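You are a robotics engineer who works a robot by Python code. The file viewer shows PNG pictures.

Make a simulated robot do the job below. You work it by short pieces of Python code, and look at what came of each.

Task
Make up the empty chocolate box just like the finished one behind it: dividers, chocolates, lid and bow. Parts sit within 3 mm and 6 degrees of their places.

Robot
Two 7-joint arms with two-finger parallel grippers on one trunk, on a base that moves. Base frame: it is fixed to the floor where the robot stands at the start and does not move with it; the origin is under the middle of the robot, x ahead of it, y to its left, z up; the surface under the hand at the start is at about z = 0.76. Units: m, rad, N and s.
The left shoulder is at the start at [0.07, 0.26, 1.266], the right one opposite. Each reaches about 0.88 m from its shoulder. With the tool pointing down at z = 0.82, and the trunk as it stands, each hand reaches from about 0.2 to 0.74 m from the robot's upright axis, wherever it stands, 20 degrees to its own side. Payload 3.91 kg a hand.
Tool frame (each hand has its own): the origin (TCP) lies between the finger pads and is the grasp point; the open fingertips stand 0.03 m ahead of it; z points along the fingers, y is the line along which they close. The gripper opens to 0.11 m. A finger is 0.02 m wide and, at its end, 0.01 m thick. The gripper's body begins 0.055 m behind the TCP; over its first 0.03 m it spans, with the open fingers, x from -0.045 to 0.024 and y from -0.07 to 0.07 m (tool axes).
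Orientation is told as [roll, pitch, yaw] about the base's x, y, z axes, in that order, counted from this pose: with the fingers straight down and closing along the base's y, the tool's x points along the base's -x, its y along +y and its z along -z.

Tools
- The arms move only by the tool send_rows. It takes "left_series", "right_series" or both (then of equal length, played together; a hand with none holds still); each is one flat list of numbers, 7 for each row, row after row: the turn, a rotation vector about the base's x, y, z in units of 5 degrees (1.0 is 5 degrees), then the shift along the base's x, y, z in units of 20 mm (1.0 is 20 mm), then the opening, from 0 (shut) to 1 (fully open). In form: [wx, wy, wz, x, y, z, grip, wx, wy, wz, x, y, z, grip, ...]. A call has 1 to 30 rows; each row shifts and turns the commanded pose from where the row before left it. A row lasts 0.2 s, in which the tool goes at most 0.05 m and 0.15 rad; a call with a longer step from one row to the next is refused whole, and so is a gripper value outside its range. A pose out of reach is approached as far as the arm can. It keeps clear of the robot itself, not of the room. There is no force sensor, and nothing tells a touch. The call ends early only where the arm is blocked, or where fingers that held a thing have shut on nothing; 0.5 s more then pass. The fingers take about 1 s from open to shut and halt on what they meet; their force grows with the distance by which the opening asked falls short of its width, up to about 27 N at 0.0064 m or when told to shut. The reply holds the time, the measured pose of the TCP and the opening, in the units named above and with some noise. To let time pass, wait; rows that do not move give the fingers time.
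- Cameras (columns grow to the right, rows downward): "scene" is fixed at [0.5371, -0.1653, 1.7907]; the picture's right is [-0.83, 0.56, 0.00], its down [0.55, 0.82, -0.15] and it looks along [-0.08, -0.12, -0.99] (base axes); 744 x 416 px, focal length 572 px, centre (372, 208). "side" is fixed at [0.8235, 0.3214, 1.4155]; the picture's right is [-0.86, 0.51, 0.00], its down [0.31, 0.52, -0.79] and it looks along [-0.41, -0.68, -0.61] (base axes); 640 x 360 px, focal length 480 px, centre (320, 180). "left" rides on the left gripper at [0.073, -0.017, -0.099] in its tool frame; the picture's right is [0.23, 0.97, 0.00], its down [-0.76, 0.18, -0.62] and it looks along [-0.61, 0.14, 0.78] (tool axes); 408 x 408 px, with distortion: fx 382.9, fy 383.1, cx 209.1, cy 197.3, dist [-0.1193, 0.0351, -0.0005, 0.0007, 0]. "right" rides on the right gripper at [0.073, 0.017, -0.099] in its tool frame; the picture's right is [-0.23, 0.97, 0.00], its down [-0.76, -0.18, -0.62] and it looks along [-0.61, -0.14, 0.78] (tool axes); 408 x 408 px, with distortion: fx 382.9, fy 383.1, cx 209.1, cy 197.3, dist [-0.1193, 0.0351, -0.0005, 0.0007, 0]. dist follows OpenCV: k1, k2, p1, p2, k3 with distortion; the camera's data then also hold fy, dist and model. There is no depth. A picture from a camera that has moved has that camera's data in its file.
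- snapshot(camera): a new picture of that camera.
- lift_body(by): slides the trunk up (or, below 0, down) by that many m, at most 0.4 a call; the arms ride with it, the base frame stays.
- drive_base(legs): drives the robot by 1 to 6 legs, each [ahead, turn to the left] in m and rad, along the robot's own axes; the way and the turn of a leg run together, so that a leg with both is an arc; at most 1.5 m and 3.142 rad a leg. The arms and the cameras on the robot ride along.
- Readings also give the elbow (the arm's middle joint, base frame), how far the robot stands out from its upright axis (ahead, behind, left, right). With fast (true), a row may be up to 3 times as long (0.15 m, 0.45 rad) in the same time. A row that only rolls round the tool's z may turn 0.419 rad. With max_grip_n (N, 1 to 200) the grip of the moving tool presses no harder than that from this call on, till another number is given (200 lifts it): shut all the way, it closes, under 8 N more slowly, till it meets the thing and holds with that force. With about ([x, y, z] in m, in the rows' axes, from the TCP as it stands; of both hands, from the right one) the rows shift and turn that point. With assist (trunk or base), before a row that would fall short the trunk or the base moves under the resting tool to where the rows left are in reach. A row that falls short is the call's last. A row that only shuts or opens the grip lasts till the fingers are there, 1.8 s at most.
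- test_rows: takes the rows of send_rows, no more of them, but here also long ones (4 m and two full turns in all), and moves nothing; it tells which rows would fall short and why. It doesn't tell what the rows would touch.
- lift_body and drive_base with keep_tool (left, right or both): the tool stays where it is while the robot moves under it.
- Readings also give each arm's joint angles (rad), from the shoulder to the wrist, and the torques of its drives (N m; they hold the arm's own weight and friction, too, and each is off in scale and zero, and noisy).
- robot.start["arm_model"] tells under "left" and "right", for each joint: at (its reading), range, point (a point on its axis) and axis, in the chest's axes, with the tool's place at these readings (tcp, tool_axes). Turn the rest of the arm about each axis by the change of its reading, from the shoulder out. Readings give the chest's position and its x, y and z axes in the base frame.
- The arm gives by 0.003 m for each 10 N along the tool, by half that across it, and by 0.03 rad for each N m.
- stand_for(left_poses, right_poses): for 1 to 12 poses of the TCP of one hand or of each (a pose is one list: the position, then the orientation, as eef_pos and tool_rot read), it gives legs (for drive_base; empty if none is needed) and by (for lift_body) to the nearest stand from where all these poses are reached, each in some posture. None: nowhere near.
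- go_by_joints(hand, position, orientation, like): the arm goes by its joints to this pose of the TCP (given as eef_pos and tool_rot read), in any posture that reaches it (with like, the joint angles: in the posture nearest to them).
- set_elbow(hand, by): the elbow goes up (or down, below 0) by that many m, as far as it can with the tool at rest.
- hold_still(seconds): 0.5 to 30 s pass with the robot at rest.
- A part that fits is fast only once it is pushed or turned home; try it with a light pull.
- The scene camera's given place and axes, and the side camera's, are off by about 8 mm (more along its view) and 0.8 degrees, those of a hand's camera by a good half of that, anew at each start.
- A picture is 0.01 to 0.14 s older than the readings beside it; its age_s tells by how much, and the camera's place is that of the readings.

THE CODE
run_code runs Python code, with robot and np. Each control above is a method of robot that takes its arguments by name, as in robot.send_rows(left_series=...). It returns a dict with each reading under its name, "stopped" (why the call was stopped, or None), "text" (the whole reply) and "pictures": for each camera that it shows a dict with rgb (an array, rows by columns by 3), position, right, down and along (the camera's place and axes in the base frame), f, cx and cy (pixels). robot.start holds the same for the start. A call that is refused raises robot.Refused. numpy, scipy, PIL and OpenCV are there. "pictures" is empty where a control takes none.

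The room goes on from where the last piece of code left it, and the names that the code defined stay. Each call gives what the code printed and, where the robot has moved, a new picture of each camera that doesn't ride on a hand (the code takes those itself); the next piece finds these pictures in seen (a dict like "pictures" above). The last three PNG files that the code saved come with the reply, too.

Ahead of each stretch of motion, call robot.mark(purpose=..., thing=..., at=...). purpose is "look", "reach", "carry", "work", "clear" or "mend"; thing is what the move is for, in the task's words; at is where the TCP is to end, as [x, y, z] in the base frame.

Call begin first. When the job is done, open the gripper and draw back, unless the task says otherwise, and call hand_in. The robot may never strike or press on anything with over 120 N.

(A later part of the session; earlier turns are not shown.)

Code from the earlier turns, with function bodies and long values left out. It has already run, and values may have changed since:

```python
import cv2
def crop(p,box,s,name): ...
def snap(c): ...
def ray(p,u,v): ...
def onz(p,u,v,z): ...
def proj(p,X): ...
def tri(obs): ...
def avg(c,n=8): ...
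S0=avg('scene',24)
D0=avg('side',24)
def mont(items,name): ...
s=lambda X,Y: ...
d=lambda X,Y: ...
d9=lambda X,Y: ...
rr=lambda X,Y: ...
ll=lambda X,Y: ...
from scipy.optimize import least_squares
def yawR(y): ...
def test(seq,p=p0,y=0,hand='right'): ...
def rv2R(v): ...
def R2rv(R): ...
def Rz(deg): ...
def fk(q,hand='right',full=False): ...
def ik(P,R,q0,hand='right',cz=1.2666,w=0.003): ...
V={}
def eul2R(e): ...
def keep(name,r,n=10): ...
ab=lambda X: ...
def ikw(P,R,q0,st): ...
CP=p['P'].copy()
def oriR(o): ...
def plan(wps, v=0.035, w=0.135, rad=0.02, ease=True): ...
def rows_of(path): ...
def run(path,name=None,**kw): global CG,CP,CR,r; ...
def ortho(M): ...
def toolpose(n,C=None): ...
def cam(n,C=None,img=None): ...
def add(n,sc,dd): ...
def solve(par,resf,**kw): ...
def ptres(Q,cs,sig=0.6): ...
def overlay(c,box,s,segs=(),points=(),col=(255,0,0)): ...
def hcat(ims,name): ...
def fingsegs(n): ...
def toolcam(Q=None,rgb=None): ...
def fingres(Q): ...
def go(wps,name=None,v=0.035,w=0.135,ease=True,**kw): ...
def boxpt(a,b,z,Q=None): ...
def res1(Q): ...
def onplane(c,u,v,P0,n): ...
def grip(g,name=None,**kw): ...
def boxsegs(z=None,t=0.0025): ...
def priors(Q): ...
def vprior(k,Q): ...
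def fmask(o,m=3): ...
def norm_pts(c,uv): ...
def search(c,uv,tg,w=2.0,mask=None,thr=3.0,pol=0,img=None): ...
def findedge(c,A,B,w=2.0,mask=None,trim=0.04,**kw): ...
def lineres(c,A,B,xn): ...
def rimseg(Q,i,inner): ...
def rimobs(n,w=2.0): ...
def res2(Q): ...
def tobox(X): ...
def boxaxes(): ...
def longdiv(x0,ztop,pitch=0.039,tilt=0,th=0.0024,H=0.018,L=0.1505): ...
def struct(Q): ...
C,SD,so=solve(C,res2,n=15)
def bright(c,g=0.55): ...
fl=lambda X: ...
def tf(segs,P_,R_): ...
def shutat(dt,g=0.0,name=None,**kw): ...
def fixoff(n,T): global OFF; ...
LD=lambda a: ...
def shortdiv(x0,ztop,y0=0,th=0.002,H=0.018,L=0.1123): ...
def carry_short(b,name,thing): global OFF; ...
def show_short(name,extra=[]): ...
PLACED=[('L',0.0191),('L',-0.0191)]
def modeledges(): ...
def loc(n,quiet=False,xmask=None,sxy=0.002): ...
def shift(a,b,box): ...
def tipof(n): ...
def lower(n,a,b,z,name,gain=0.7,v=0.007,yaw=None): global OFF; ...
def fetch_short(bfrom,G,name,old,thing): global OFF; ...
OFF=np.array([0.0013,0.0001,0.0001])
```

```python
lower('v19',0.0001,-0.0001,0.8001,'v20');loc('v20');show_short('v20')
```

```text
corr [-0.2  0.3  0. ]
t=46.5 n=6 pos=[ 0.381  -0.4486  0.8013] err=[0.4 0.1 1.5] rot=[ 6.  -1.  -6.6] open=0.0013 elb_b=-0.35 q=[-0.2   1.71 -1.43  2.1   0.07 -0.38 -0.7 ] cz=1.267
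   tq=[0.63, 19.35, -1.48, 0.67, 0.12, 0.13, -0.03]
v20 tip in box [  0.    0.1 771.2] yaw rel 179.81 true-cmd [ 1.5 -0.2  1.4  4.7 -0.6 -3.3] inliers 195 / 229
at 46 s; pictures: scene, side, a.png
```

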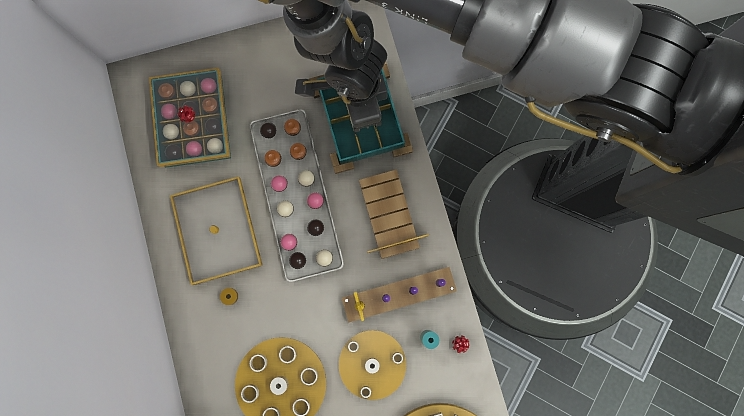

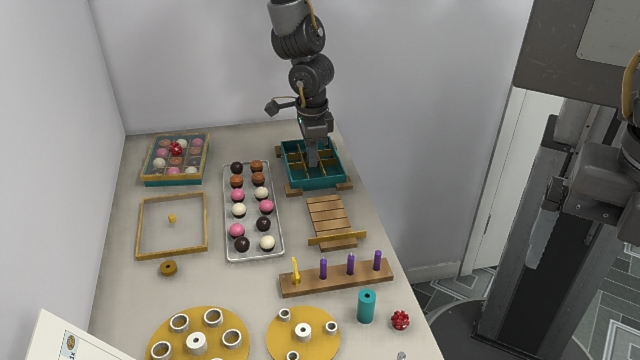

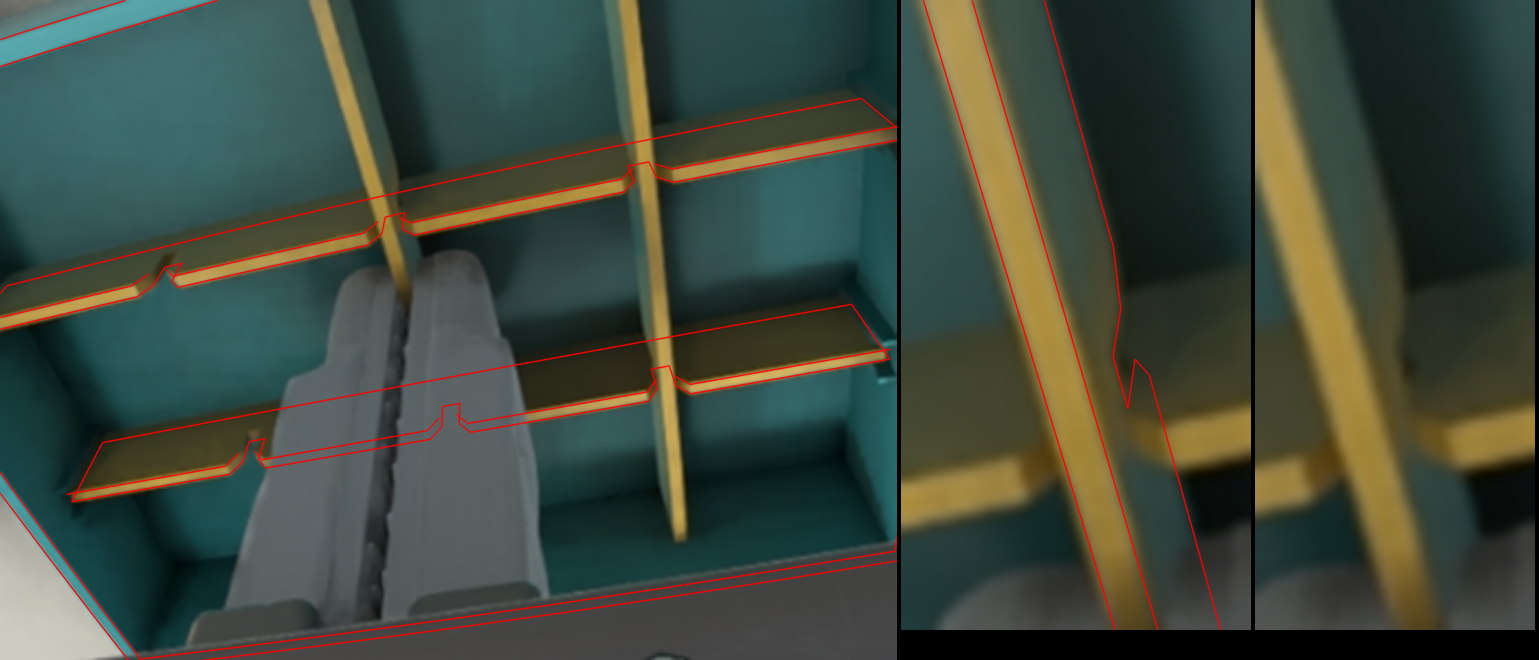

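```python
PLACED.append(('S',0.0))
G=boxpt(0.0008,0.2450,0.8038)
print(test([(CP+[0,0,0.04],161),(G+[0,0,0.036],161),(G,161),(G+[0,0,0.044],161)],p=CP,y=161))
fetch_short(0.0,G,'v21','second short divider','third short divider')
```

```text
every row is in reach
t=47.3 n=1 pos=[ 0.3807 -0.4475  0.8002] err=[0.1 1.2 0.4] rot=[ 7.  -1.3  4.4] open=0.0151 elb_b=-0.35 q=[-0.2   1.71 -1.43  2.1   0.07 -0.38 -0.7 ] cz=1.2669
   tq=[0.2, 20.37, -1.65, 1.16, 0.1, 0.09, -0.01]
t=50.2 n=12 pos=[ 0.4601 -0.2174  0.803 ] err=[-0.6 -0.7 -0.7] rot=[ 3.5 -2.2  5.8] open=0.0151 elb_b=-0.27 q=[ 0.45  1.2  -1.1   2.25 -1.28 -0.64  0.16] cz=1.2667
   tq=[11.02, 13.2, 2.81, 3.11, 0.14, 0.09, 0.09]
at 50 s; pictures: scene, side, a.png
```

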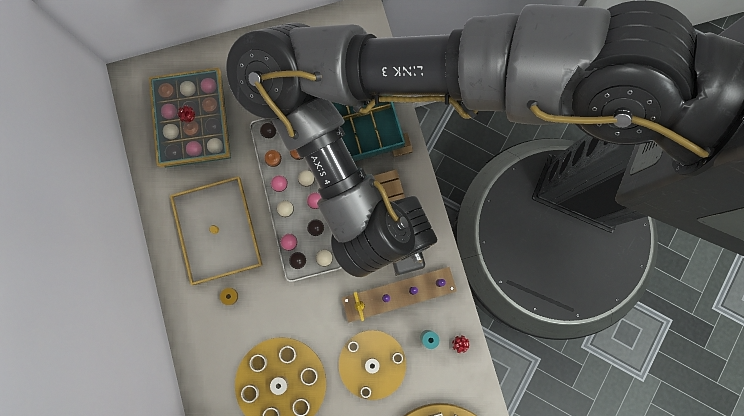

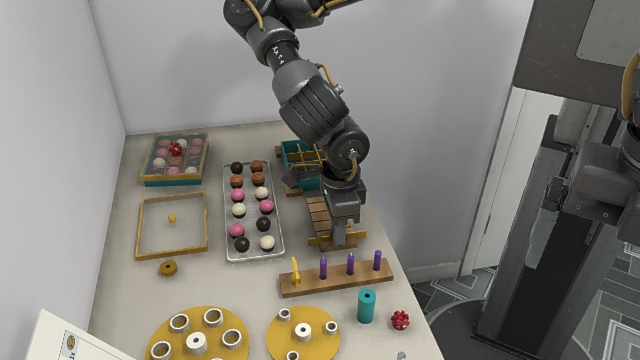

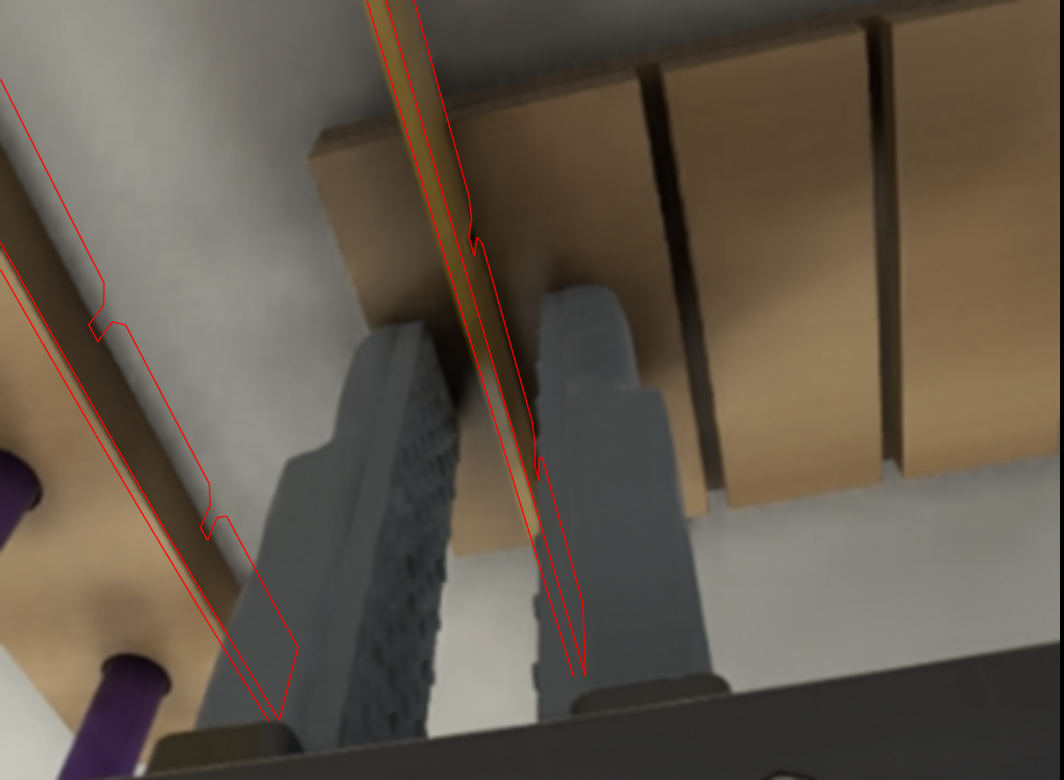

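```python
grip(0.0)
OFF=np.array([0.0014,-0.0003,0.0002])
carry_short(0.0382,'v22','third short divider')
```

```text
t=50.8 n=1 pos=[ 0.46   -0.2172  0.8026] err=[-0.7 -0.5 -1.1] rot=[ 3.5 -2.2  4.8] open=0.0012 elb_b=-0.27 q=[ 0.45  1.2  -1.1   2.25 -1.28 -0.64  0.16] cz=1.2667
   tq=[12.28, 13.8, 3.4, 3.06, 0.02, 0.15, 0.02]
t=53.5 n=10 pos=[ 0.3925 -0.4135  0.8344] err=[-0.4 -1.1  0.6] rot=[ 3.5 -2.2 -2.5] open=0.0011 elb_b=-0.36 q=[ 0.11  1.78 -1.55  2.24 -0.14 -0.46 -0.62] cz=1.2664
   tq=[1.1, 19.77, -0.38, 1.79, 0.12, 0.04, 0.0]
v22 tip in box [ -0.6  37.9 804.7] yaw rel 179.83 true-cmd [ 0.7 -0.5  0.9  3.4 -2.5 -3. ] inliers 276 / 323
at 53 s; pictures: scene, side, a.png
```

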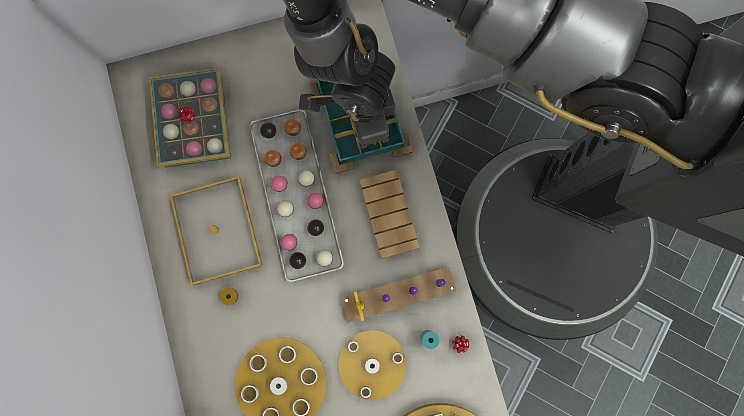

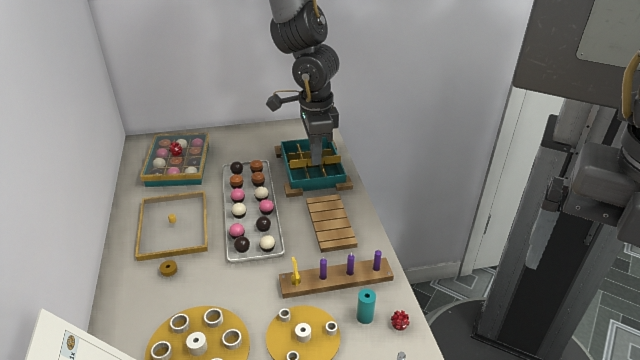

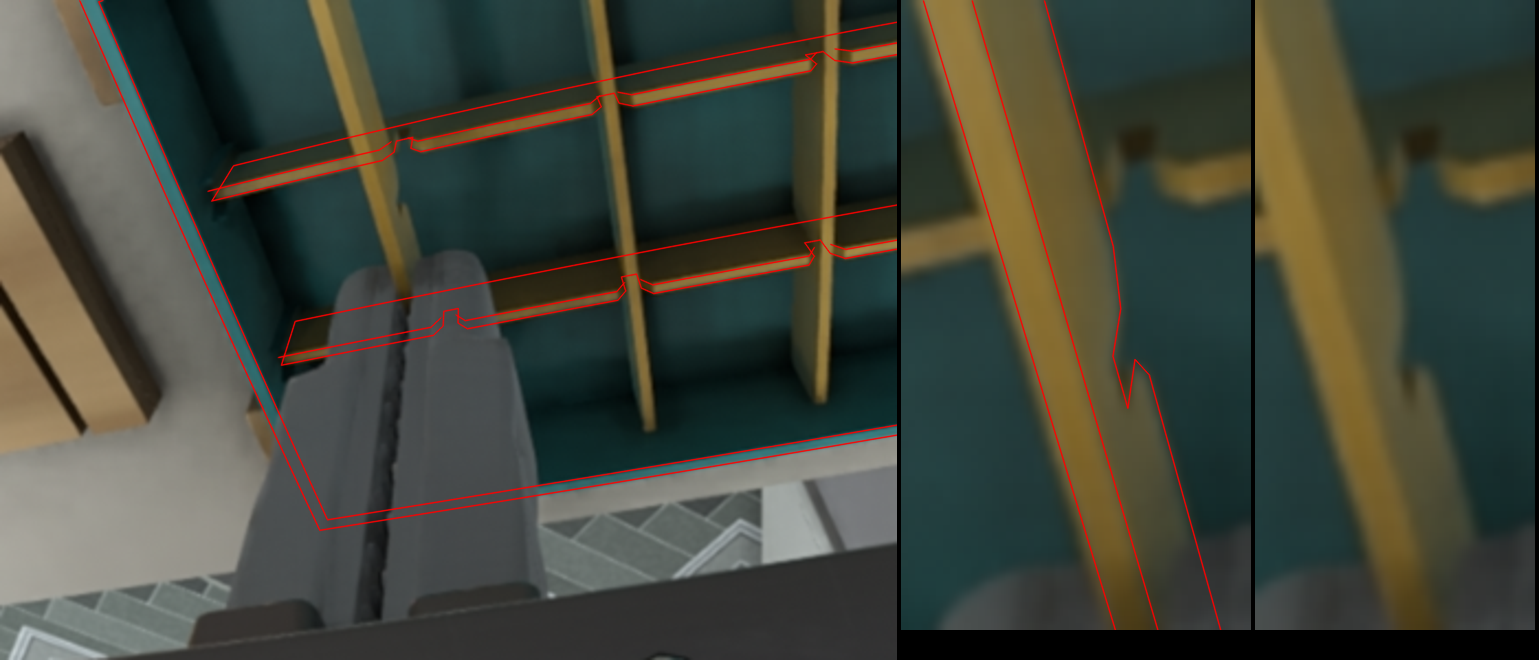

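```python
lower('v22',0.0002,0.0381,0.8003,'v23');loc('v23');show_short('v23')
PLACED.append(('S',0.0382))
mont([(bright(V['v7'],0.7),(0,165,100,305),7),(bright(D0,0.7),(222,155,282,260),9.3)],'b.png')
```

```text
corr [ 0.6 -0.   0. ]
t=55.0 n=6 pos=[ 0.3933 -0.4134  0.8018] err=[-0.2 -1.   2. ] rot=[ 3.5 -2.2 -2.5] open=0.0011 elb_b=-0.36 q=[ 0.1   1.69 -1.56  2.15 -0.13 -0.46 -0.63] cz=1.2664
   tq=[1.16, 19.52, -0.21, 1.49, 0.14, 0.08, 0.04]
v23 tip in box [  0.2  37.4 771. ] yaw rel 179.81 true-cmd [ 0.8 -1.2  1.2  3.  -0.9 -3.3] inliers 218 / 241
at 55 s; pictures: scene, side, a.png, b.png
```

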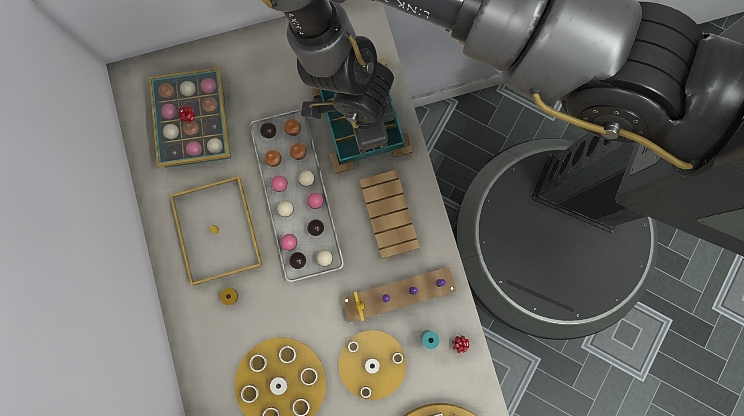

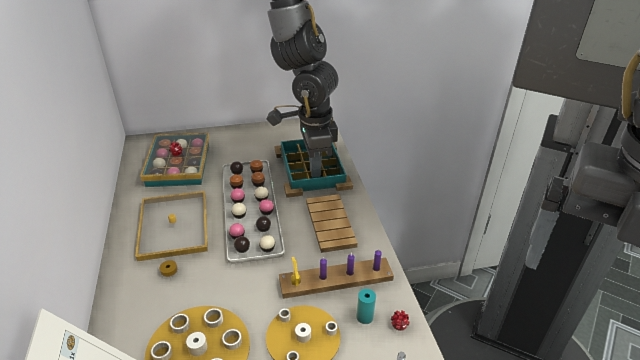

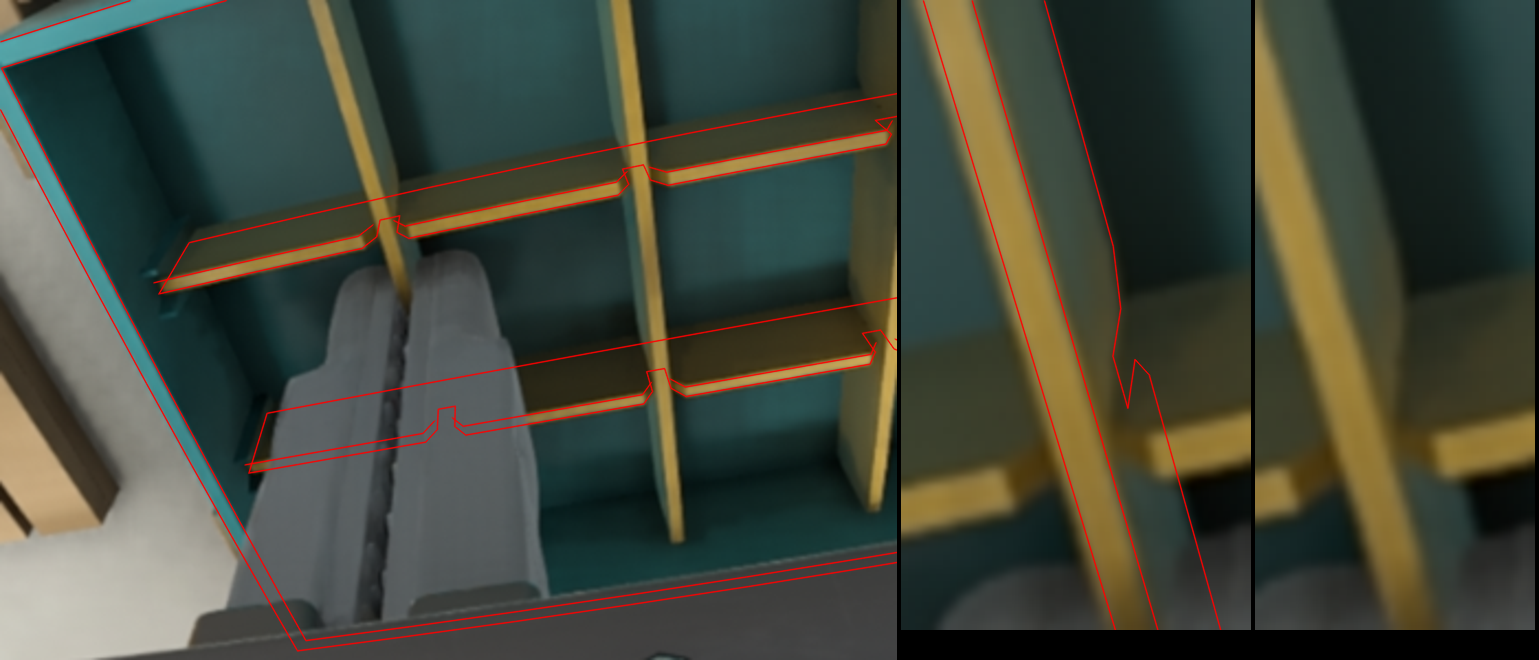

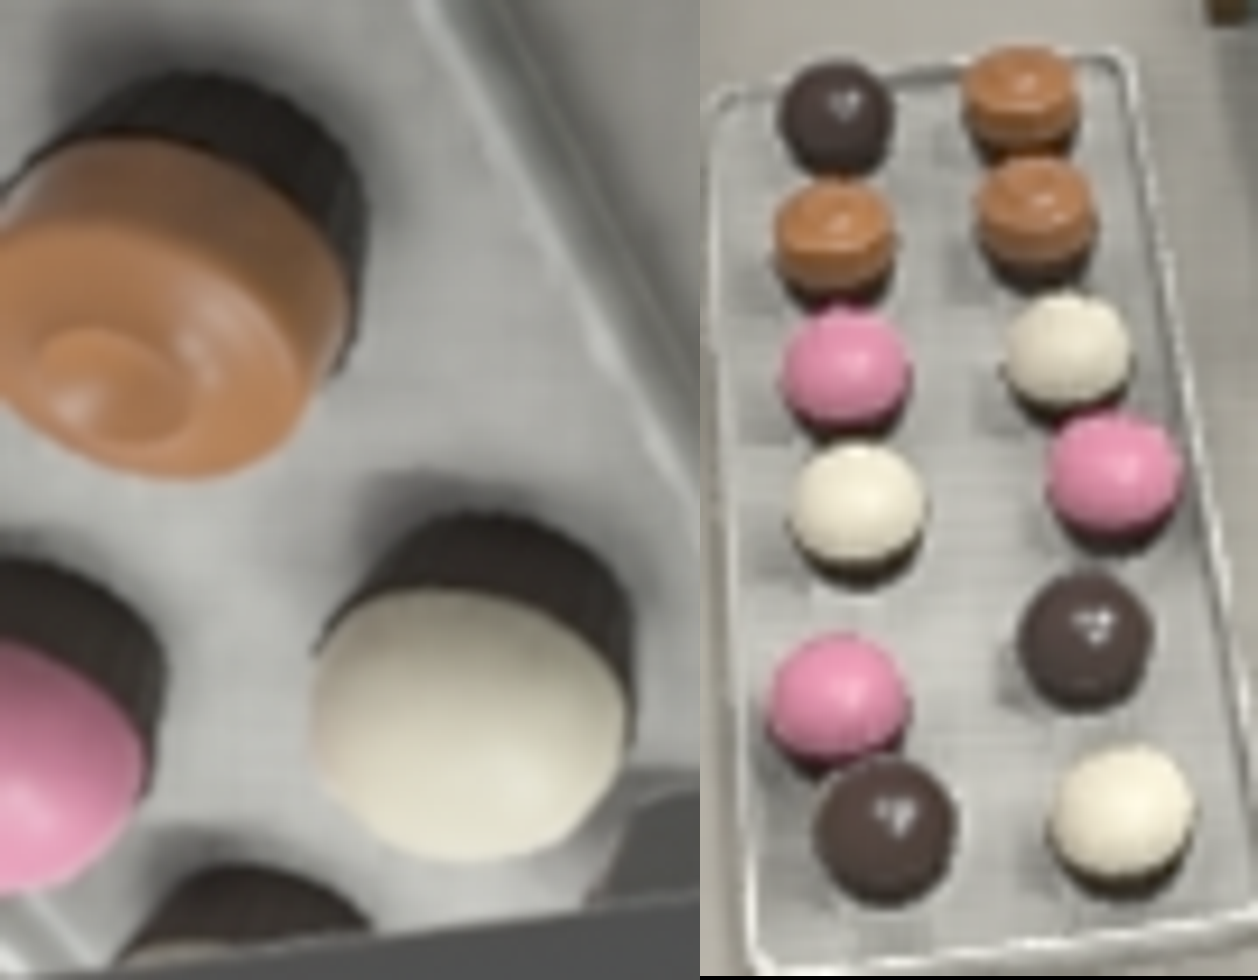

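```python
CH={'dark1':(553,321),'car1':(650,308),'car2':(572,432),'car3':(673,404),'pink1':(597,534),'white1':(705,512),'white2':(620,634),'pink2':(741,602),'dark2':(743,710),'pink3':(635,767),'dark3':(671,842),'white3':(778,832)}
CHP={k:onz(cam('S'),*s(*v)[1:],0.778)[:2] for k,v in CH.items()}
ANG=np.linspace(0,2*np.pi,48,endpoint=False);UN=np.c_[np.cos(ANG),np.sin(ANG)]
def prof(kind,S):
    zb,rb,zc,rc,r,zs,zt,zs2,r2=S
    if kind=='car':return [(r,zc),(r2,zs2)]
    o=[(r,zc)]+[(r*np.cos(t),zs+(zt-zs)*np.sin(t)) for t in np.linspace(0,1.5,9)]
    return o+([(rb,zb),(rc,zc)] if kind=='dark' else [])
def solid(xy,pf): return np.vstack([np.c_[xy+r*UN,np.full(48,z)] for r,z in pf])
def sil(c,X):
    uv=proj(c,X);dd=uv@UN.T;return uv[dd.argmax(0)],dd.max(0)
def chobs(c,X,w,m):
    uv,h=sil(c,X);ctr=uv.mean(0);o=[]
    hull=cv2.convexHull(proj(c,X).astype(np.float32))[:,0]
    seg=np.roll(hull,-1,0)-hull;ln=np.linalg.norm(seg,axis=1);cs=np.r_[0,np.cumsum(ln)];t=np.linspace(0,cs[-1],36,endpoint=False);i=np.searchsorted(cs,t,side='right')-1
    return search(c,hull[i]+seg[i]*((t-cs[i])/ln[i])[:,None],seg[i].astype(float),w,m,thr=4)
def silres(c,X,e):
    _,h=sil(c,X);return (e@UN.T-h).max(1)
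SH=np.array([0.762,0.012,0.773,0.0145,0.014,0.777,0.787,0.782,0.0135])
vs=['S','D','v0','v1','v2','v4','v7','v8','v10'];cs={n:cam(n) for n in vs};cs['S']=cam('S',img=S0);ms={n:(fmask(V[n]['open']) if n in V else None) for n in vs}
par={'SH':SH,**CHP}
for w in(3,2,1.5):
    ob=[]
    for n in vs:
        for k in CH:
            X=solid(par[k],prof(k[:-1],par['SH']));cc=np.array([cs[n]['right'],cs[n]['down'],cs[n]['along']])@(X[0]-cs[n]['position'])
            if np.hypot(cc[0],cc[1])>0.85*cc[2]:continue
            e=chobs(cs[n],X,w if n in V else 1.5,ms[n])
            if len(e)>8:ob.append((n,k,e))
    par,sd,so=solve(par,lambda Q:np.concatenate([(Q['SH']-SH)/0.004]+[np.arctan(silres(cs[n],solid(Q[k],prof(k[:-1],Q['SH'])),e)) for n,k,e in ob]),n=8)
print(np.sqrt(np.mean(so.fun**2)));print('zb,rb,zc,rc,r,zs,zt,zs2,r2',par['SH'])
for k in CH:print(k,par[k],tobox(np.r_[par[k],0])[:2],np.round((par[k]-CHP[k])*1000,1))
CHP={k:par[k] for k in CH};SH=par['SH']
def hullim(c,box,s_,Xs):
    im=overlay(c,box,s_)
    for X in Xs:
        h=cv2.convexHull(((proj(c,X)-box[:2])*s_*16).astype(np.int32));cv2.polylines(im,[h],True,(255,0,0),1,cv2.LINE_AA,4)
    return im
hcat([hullim(bright(cs['v7'],0.7),(0,165,100,305),6,[solid(CHP[k],prof(kk,SH)) for k,kk in[('car3','car'),('white1','white'),('white1','dark'),('pink1','dark')]]),hullim(cs['v2'],(195,0,408,120),4,[solid(CHP[k],prof(k[:-1],SH)) for k in CH])],'a.png')
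```

```text
0.5091381560316234
zb,rb,zc,rc,r,zs,zt,zs2,r2 [0.7654 0.011  0.7774 0.0145 0.0139 0.7788 0.7928 0.7863 0.0143]
dark1 [ 0.537  -0.5182] [168.9 -16.2] [0.5 0.6]
car1 [ 0.4979 -0.4968] [125.   -8.5] [0.8 2.1]
car2 [ 0.557  -0.4692] [172.2  36.6] [-0.5  1.7]
car3 [ 0.5134 -0.4542] [126.1  36.9] [0.3 1.7]
pink1 [ 0.573  -0.4245] [173.1  84.1] [-0.7  1. ]
white1 [ 0.528  -0.4049] [124.2  88.3] [-0.6  1.6]
white2 [ 0.5894 -0.3805] [174.6 130.9] [-0.7  1.4]
pink2 [ 0.5385 -0.3625] [120.6 131.8] [0.7 0.9]
dark2 [ 0.5633 -0.3227] [131.4 177.4] [-0.6  0.1]
pink3 [ 0.6164 -0.3284] [183.6 189. ] [-0.6  0.4]
dark3 [ 0.622  -0.2923] [177.4 225. ] [-0.1  0.1]
white3 [ 0.5803 -0.2691] [130.4 233.7] [-0.7  0.4]
at 55 s; pictures: a.png
```

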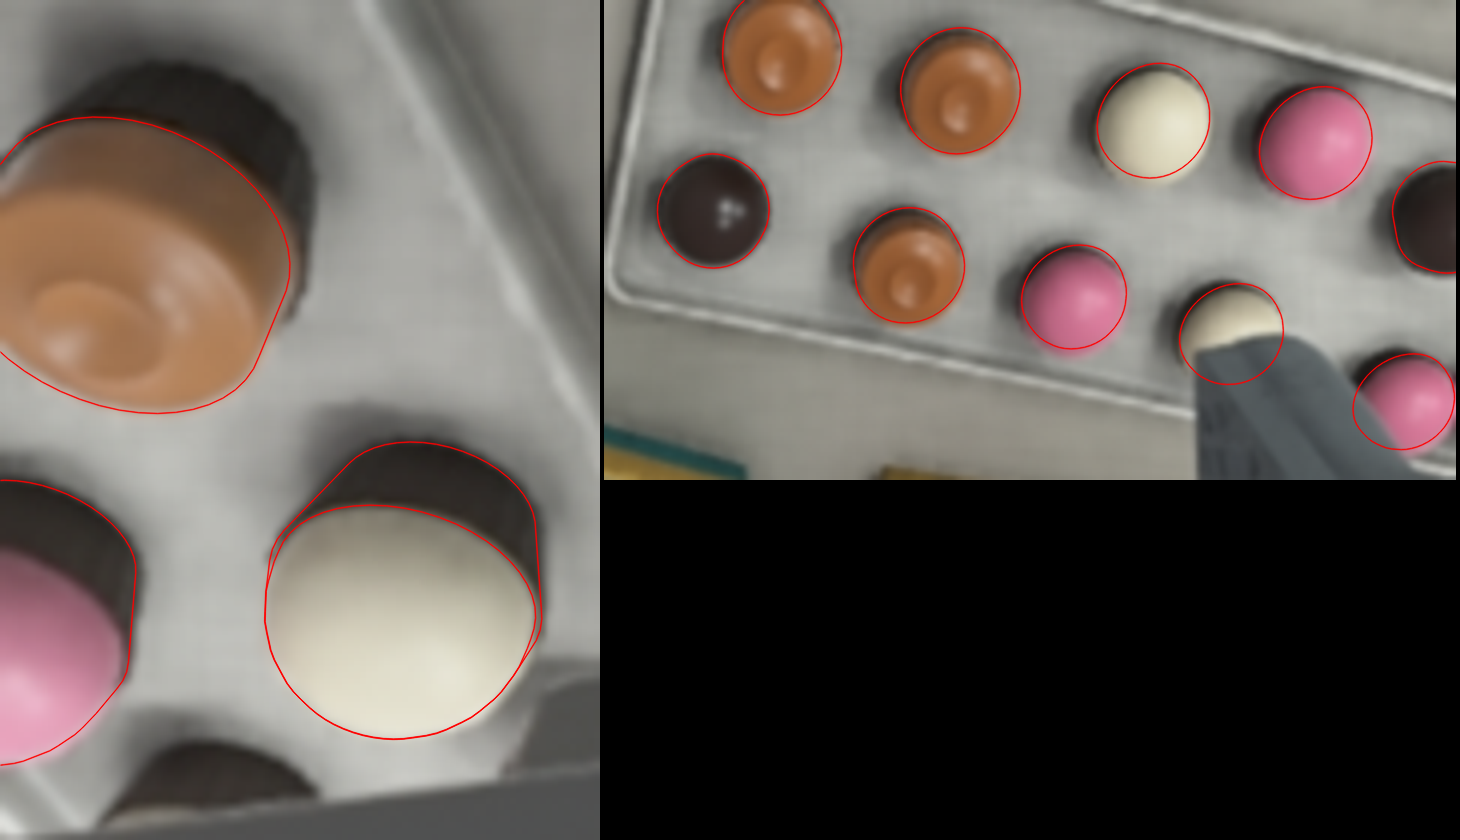

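```python
robot.mark(purpose='clear',thing='third short divider',at=fl(boxpt(0,0.038,0.83)))
grip(0.015)
OFF=np.array([0.0005,-0.0005,0.0002]);H0=CP+OFF
G=np.r_[CHP['dark1'],0.83]
robot.mark(purpose='reach',thing='dark chocolate',at=fl(np.r_[CHP['dark1'],0.805]))
go([(H0+[0,0,0.022],None,0.015),(H0+[0.016,-0.012,0.040],None,0.024),(G+[-0.014,0.010,0.010],None,0.035),(G,None,None)],'v24',v=0.03)
loc('v24')
c=cam('v24');hcat([hullim(bright(c,0.7),(0,0,408,300),3,[solid(CHP[k],prof(kk,SH)) for k,kk in[('dark1','dark'),('car1','car'),('car2','car'),('car3','car')]])],'a.png')
```

```text
t=55.9 n=1 pos=[ 0.3935 -0.4135  0.8015] err=[ 0.  -1.1  1.7] rot=[ 2.8 -1.   5.5] open=0.0152 elb_b=-0.36 q=[ 0.1   1.69 -1.56  2.15 -0.13 -0.46 -0.64] cz=1.2664
   tq=[1.82, 19.57, -0.29, 1.67, 0.03, 0.12, 0.06]
t=58.1 n=8 pos=[ 0.5364 -0.5187  0.8301] err=[-0.1 -1.   0.3] rot=[5.4 0.3 5.4] open=0.0332 elb_b=-0.36 q=[ 0.19  1.76 -1.36  1.68 -0.39  0.09 -0.69] cz=1.2668
   tq=[3.5, 23.56, 1.11, -1.96, 0.17, 0.11, 0.11]
v24 tip in box [167.7 -19.2 799.9] yaw rel 180.27 true-cmd [-1.7 -3.1  0.1  4.8  0.2  4.7] inliers 0 / 0
at 58 s; pictures: scene, side, a.png
```

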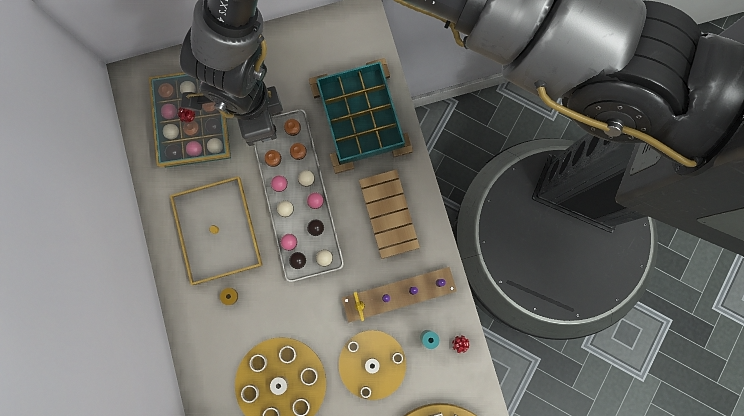

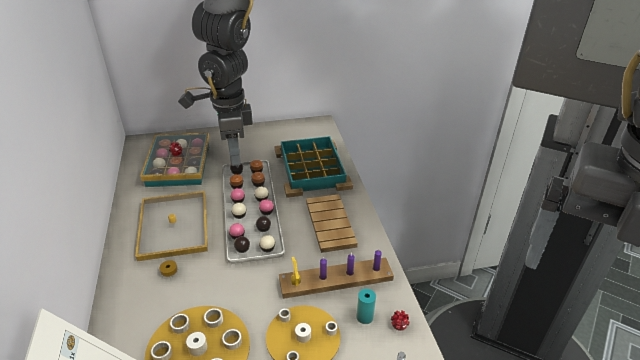

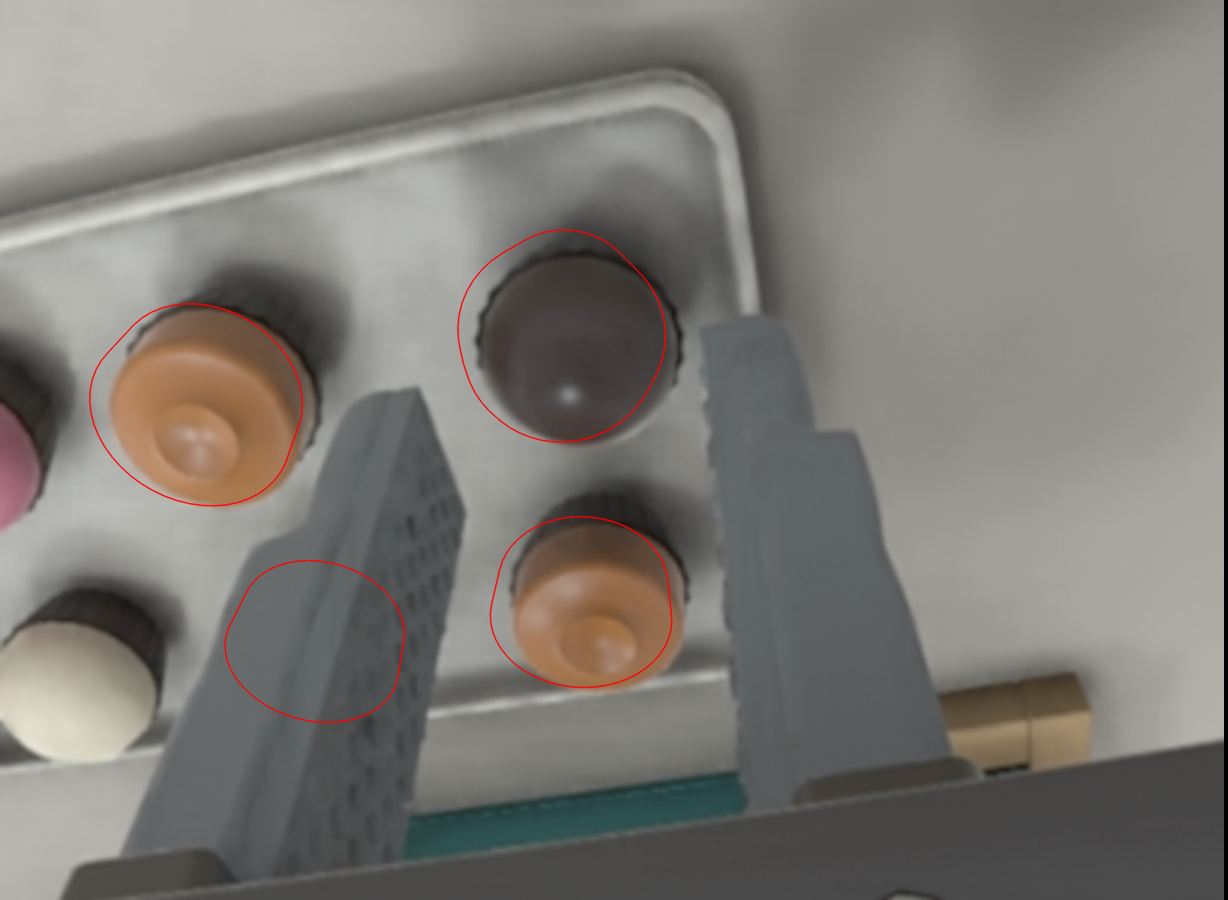

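```python
def priorpose(n):
    Q=dict(C);Q[n]=np.zeros(6);vprior(n,Q)
    C[n]=least_squares(lambda x:np.concatenate(vprior(n,{**Q,n:x})),np.zeros(6),x_scale=0.001).x
C['O']=np.array([0.0004,-0.0006,0.0002,0.001,-0.0005,0])
priorpose('v24')
def prof(kind,S):
    zb,rb,zc,rc,r,zs,zt,zs2,r2=S
    if kind=='car':return [(r,zc),(r2,zs2)]
    o=[(r,zc)]+[(r*np.cos(t),zs+(zt-zs)*np.sin(t)) for t in np.linspace(0,1.5,9)]
    return o+([(rb,zb),(rc,zc)] if kind=='dark' else [])
def jointfit(vs,keys,SH,ws=(3,2,1.5)):
    ms={n:(fmask(V[n]['open']) if n in V else None) for n in vs}
    par={'SH':SH,**{k:CHP[k] for k in keys},**{n:C[n] for n in vs}}
    gc=lambda n,Q:cam(n,{**C,**Q},img=S0 if n=='S' else None)
    for w in ws:
        ob=[]
        for n in vs:
            c=gc(n,par)
            for k in keys:
                X=solid(par[k],prof(k[:-1],par['SH']));cc=np.array([c['right'],c['down'],c['along']])@(X[0]-c['position'])
                if np.hypot(cc[0],cc[1])>0.85*cc[2]:continue
                e=chobs(c,X,w if n in V else 1.5,ms[n])
                if len(e)>8:ob.append((n,k,e))
        def f(Q):
            cs={n:gc(n,Q) for n in vs};Xs={k:solid(Q[k],prof(k[:-1],Q['SH'])) for k in keys}
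            return np.concatenate([(Q['SH']-SH)/0.003]+[(Q[n]-C[n])/np.r_[0.0005,0.0005,0.0003,[0.0007]*3] for n in vs]+[np.arctan(silres(cs[n],Xs[k],e))*(1 if n in('v7','v8','v10','v24','v25') else 0.4) for n,k,e in ob])
        par,sd,so=solve(par,f,n=6)
    return par,sd
SH=np.array([0.763,0.0115,0.775,0.0147,0.0139,0.777,0.790,0.784,0.0128])
par,sd=jointfit(['S','v0','v2','v4','v7','v8','v10','v24'],list(CH),SH)
print('zb,rb,zc,rc,r,zs,zt,zs2,r2',par['SH'],sd['SH'])
for k in CH:print(k,np.round((par[k]-CHP[k])*1000,1),end=' ')
for n in['v0','v2','v4','v7','v24']:print(n,np.round((par[n]-C[n])*1000,1))
c=cam('v24',{**C,**par});hcat([hullim(bright(c,0.7),(0,60,250,260),4,[solid(par[k],prof(k[:-1],par['SH'])) for k in['dark1','car1','car2','white1','pink1']]),hullim(bright(cam('v7',{**C,**par}),0.7),(0,165,100,305),5,[solid(par[k],prof(kk,par['SH'])) for k,kk in[('car3','car'),('white1','white'),('white1','dark'),('pink1','dark')]])],'a.png')
```

```text
zb,rb,zc,rc,r,zs,zt,zs2,r2 [0.7653 0.0108 0.7775 0.0144 0.0144 0.7775 0.7922 0.7831 0.0144] [0.0009 0.0005 0.0004 0.0002 0.0001 0.001  0.0005 0.0005 0.0002]
dark1 [ 0.1 -0. ] car1 [ 0.7 -0.5] car2 [ 0.6 -0.1] car3 [0.1 0.4] pink1 [0.6 0.8] white1 [0.4 0.6] white2 [-1.  -1.7] pink2 [-0.1  0.4] dark2 [0.3 0. ] pink3 [ 0.3 -0.2] dark3 [0.1 0.2] white3 [0.4 0.4] v0 [-0.3  0.1 -0.   0.   0.2  0.1]
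v2 [-0.5  0.  -0.  -0.   0.3  0.2]
v4 [ 0.3  0.1  0.   0.  -0.1 -0. ]
v7 [ 0. -0.  0. -0. -0. -0.]
v24 [ 0.1 -0.2 -0.1 -0.2  0.  -0.1]
at 58 s; pictures: a.png
```

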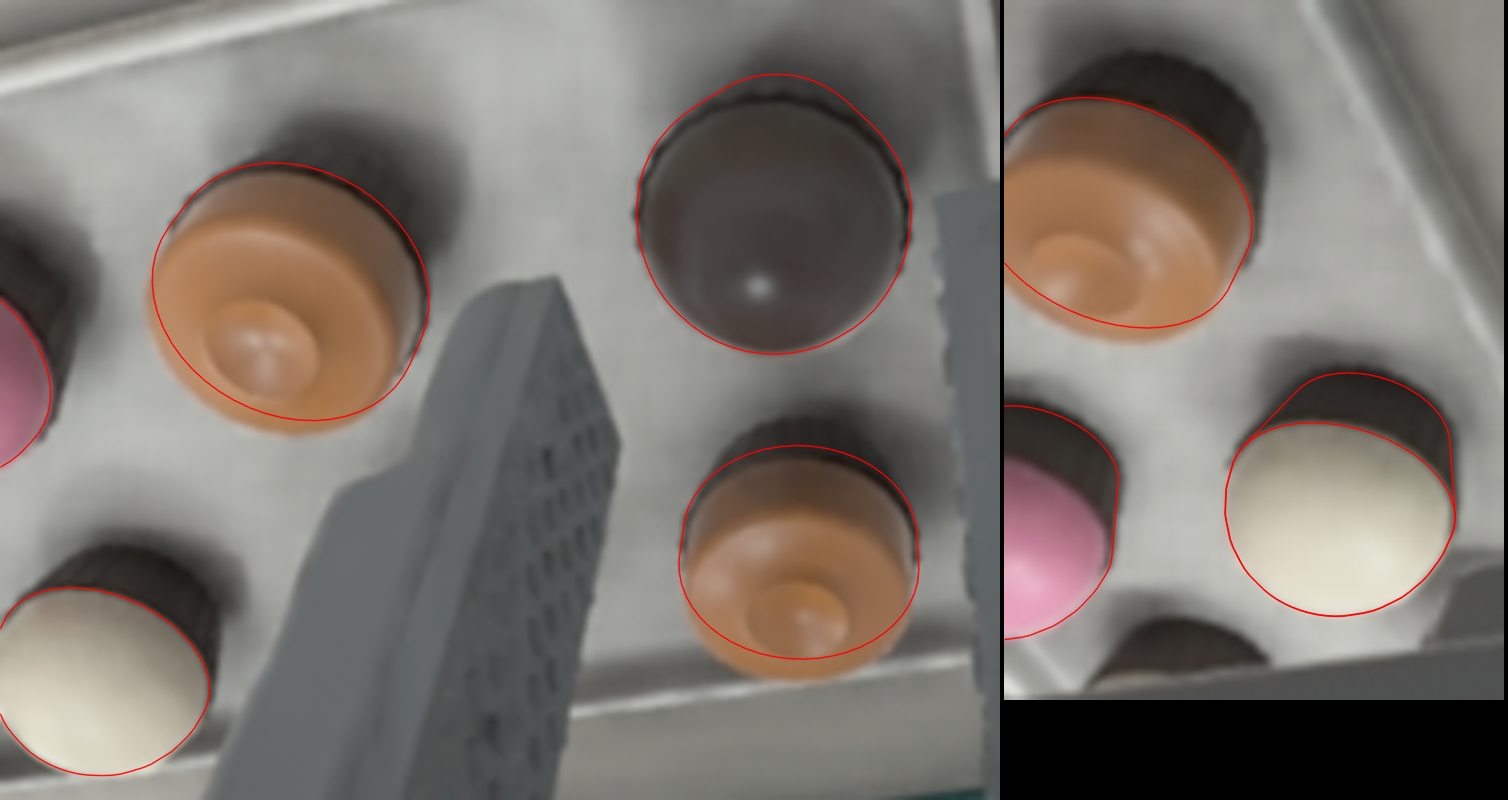

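```python
def chroma(c,kind):
    im=c['rgb'].astype(float)
    if kind=='pink':return im[...,0]-im[...,1]
    if kind=='car':return im[...,0]-im[...,2]
    if kind=='white':return 2*(im[...,0]-im[...,2])+0.3*im[...,1]
    return -im[...,1]
def chobs(c,X,w,m,kind):
    hull=cv2.convexHull(proj(c,X).astype(np.float32))[:,0].astype(float)
    seg=np.roll(hull,-1,0)-hull;ln=np.linalg.norm(seg,axis=1);cs=np.r_[0,np.cumsum(ln)];t=np.linspace(0,cs[-1],40,endpoint=False);i=np.searchsorted(cs,t,side='right')-1
    uv=hull[i]+seg[i]*((t-cs[i])/ln[i])[:,None];nm=np.c_[-seg[i][:,1],seg[i][:,0]];pol=1 if np.mean(np.sum(nm*(uv.mean(0)-uv),1))>0 else -1
    return search(c,uv,seg[i],w,m,thr=3,pol=pol,img=chroma(c,kind))
def jointfit(vs,keys,SH,ws=(5,3,2,2)):
    ms={n:(fmask(V[n]['open']) if n in V else None) for n in vs}
    par={'SH':SH,**{k:CHP[k] for k in keys},**{n:C[n] for n in vs}}
    gc=lambda n,Q:cam(n,{**C,**Q},img=S0 if n=='S' else None)
    for w in ws:
        ob=[]
        for n in vs:
            c=gc(n,par)
            for k in keys:
                X=solid(par[k],prof(k[:-1],par['SH']));cc=np.array([c['right'],c['down'],c['along']])@(X[0]-c['position'])
                if np.hypot(cc[0],cc[1])>0.85*cc[2]:continue
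                e=chobs(c,X,w if n in V else 2,ms[n],k[:-1])
                if len(e)>8:ob.append((n,k,e))
        def f(Q):
            cs={n:gc(n,Q) for n in vs};Xs={k:solid(Q[k],prof(k[:-1],Q['SH'])) for k in keys}
            return np.concatenate([(Q['SH']-SH)/0.003]+[(Q[n]-C[n])/np.r_[0.0005,0.0005,0.0003,[0.0007]*3] for n in vs]+[silres(cs[n],Xs[k],e)*(1.5 if n not in('S','v0','v1','v2') else 0.6) for n,k,e in ob])
        par,sd,so=solve(par,f,n=6)
    return par,sd
keys=['car1','car2','car3','pink1','pink2','pink3','white1']
par,sd=jointfit(['S','v0','v2','v4','v7','v8','v10','v24'],keys,np.array([0.765,0.0115,0.777,0.0147,0.0139,0.778,0.792,0.788,0.0128]))
print('zb,rb,zc,rc,r,zs,zt,zs2,r2',par['SH'],sd['SH'])
for k in keys:print(k,np.round((par[k]-CHP[k])*1000,1),end=' ')
for n in['v0','v2','v4','v7','v24']:print(n,np.round((par[n]-C[n])*1000,1))
c=cam('v24',{**C,**par});hcat([hullim(bright(c,0.7),(0,60,250,260),4,[solid({**CHP,**par}[k],prof(k[:-1],par['SH'])) for k in['dark1','car1','car2','white1','pink1']]),hullim(bright(cam('v7',{**C,**par}),0.7),(0,165,100,305),5,[solid(par[k],prof(kk,par['SH'])) for k,kk in[('car3','car'),('white1','white'),('white1','dark'),('pink1','dark')]])],'a.png')
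```

```text
zb,rb,zc,rc,r,zs,zt,zs2,r2 [0.765  0.0115 0.7774 0.0147 0.0137 0.7811 0.792  0.7871 0.0132] [0.003  0.003  0.0003 0.003  0.0001 0.0006 0.0004 0.0004 0.0001]
car1 [-0.3  0.2] car2 [0.5 0.5] car3 [-0.2  0.5] pink1 [0.4 0.1] pink2 [-1.  -0.1] pink3 [0.5 1.4] white1 [0.4 0.1] v0 [-2.2  0.4 -0.1  0.2  0.5  0.1]
v2 [-1.4  0.  -0.  -0.   0.4  0.2]
v4 [ 0.4 -0.4 -0.1 -0.1 -0.1  0. ]
v7 [ 0.5 -0.1  0.  -0.1 -0.1 -0. ]
v24 [ 0.2 -0.2 -0.   0.1 -0.1  0. ]
at 58 s; pictures: a.png
```

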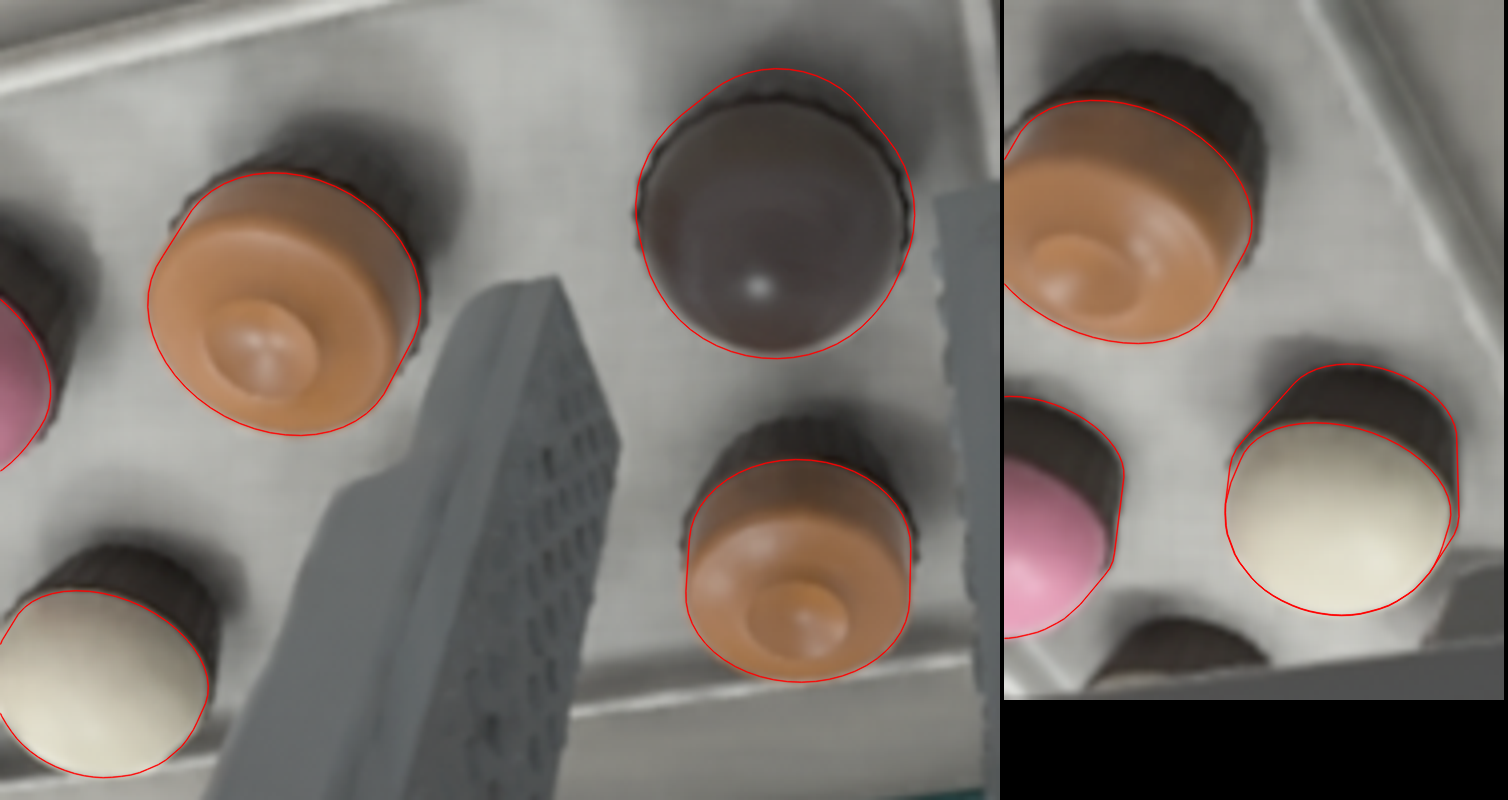

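```python
SH=par['SH'].copy();SH[1]=0.0108;SH[3]=0.0145
for k in keys:CHP[k]=par[k]
C['v24']=par['v24']
print('tip now',tipof('v24'),CHP['dark1'])
go([(np.r_[CHP['dark1']+[0.0002,0.0003],0.8088],None,None)],v=0.02)
grip(0.0,'v25',max_grip_n=8)
def held(kind,xy,ztip):  # chocolate in the tool frame; ztip: tray-frame height of the fingertips
    return solid(np.array(xy),[(r_,0.03+ztip-z) for r_,z in prof(kind,SH)])
hcat([hullim(bright(toolcam(rgb=V['v25']['rgb']),0.7),(90,50,290,230),5,[held('dark',(0,0),0.7788)])],'a.png')
```

```text
tip now [ 0.5371 -0.5187  0.8   ] [ 0.537  -0.5182]
t=59.2 n=3 pos=[ 0.5364 -0.5186  0.8077] err=[-0.3 -1.2 -0.9] rot=[3.5 0.9 5.4] open=0.0332 elb_b=-0.35 q=[ 0.18  1.7  -1.37  1.63 -0.38  0.08 -0.7 ] cz=1.2668
   tq=[4.19, 23.6, 1.63, -1.84, 0.1, 0.07, 0.05]
t=60.1 n=1 pos=[ 0.536  -0.5186  0.8103] err=[-0.7 -1.2  1.7] rot=[ 6.  -1.   5.4] open=0.0282 elb_b=-0.36 q=[ 0.18  1.7  -1.36  1.63 -0.38  0.08 -0.7 ] cz=1.2668
   tq=[4.43, 22.91, 1.67, -2.31, 0.07, 0.11, 0.06]
at 60 s; pictures: scene, side, a.png
```

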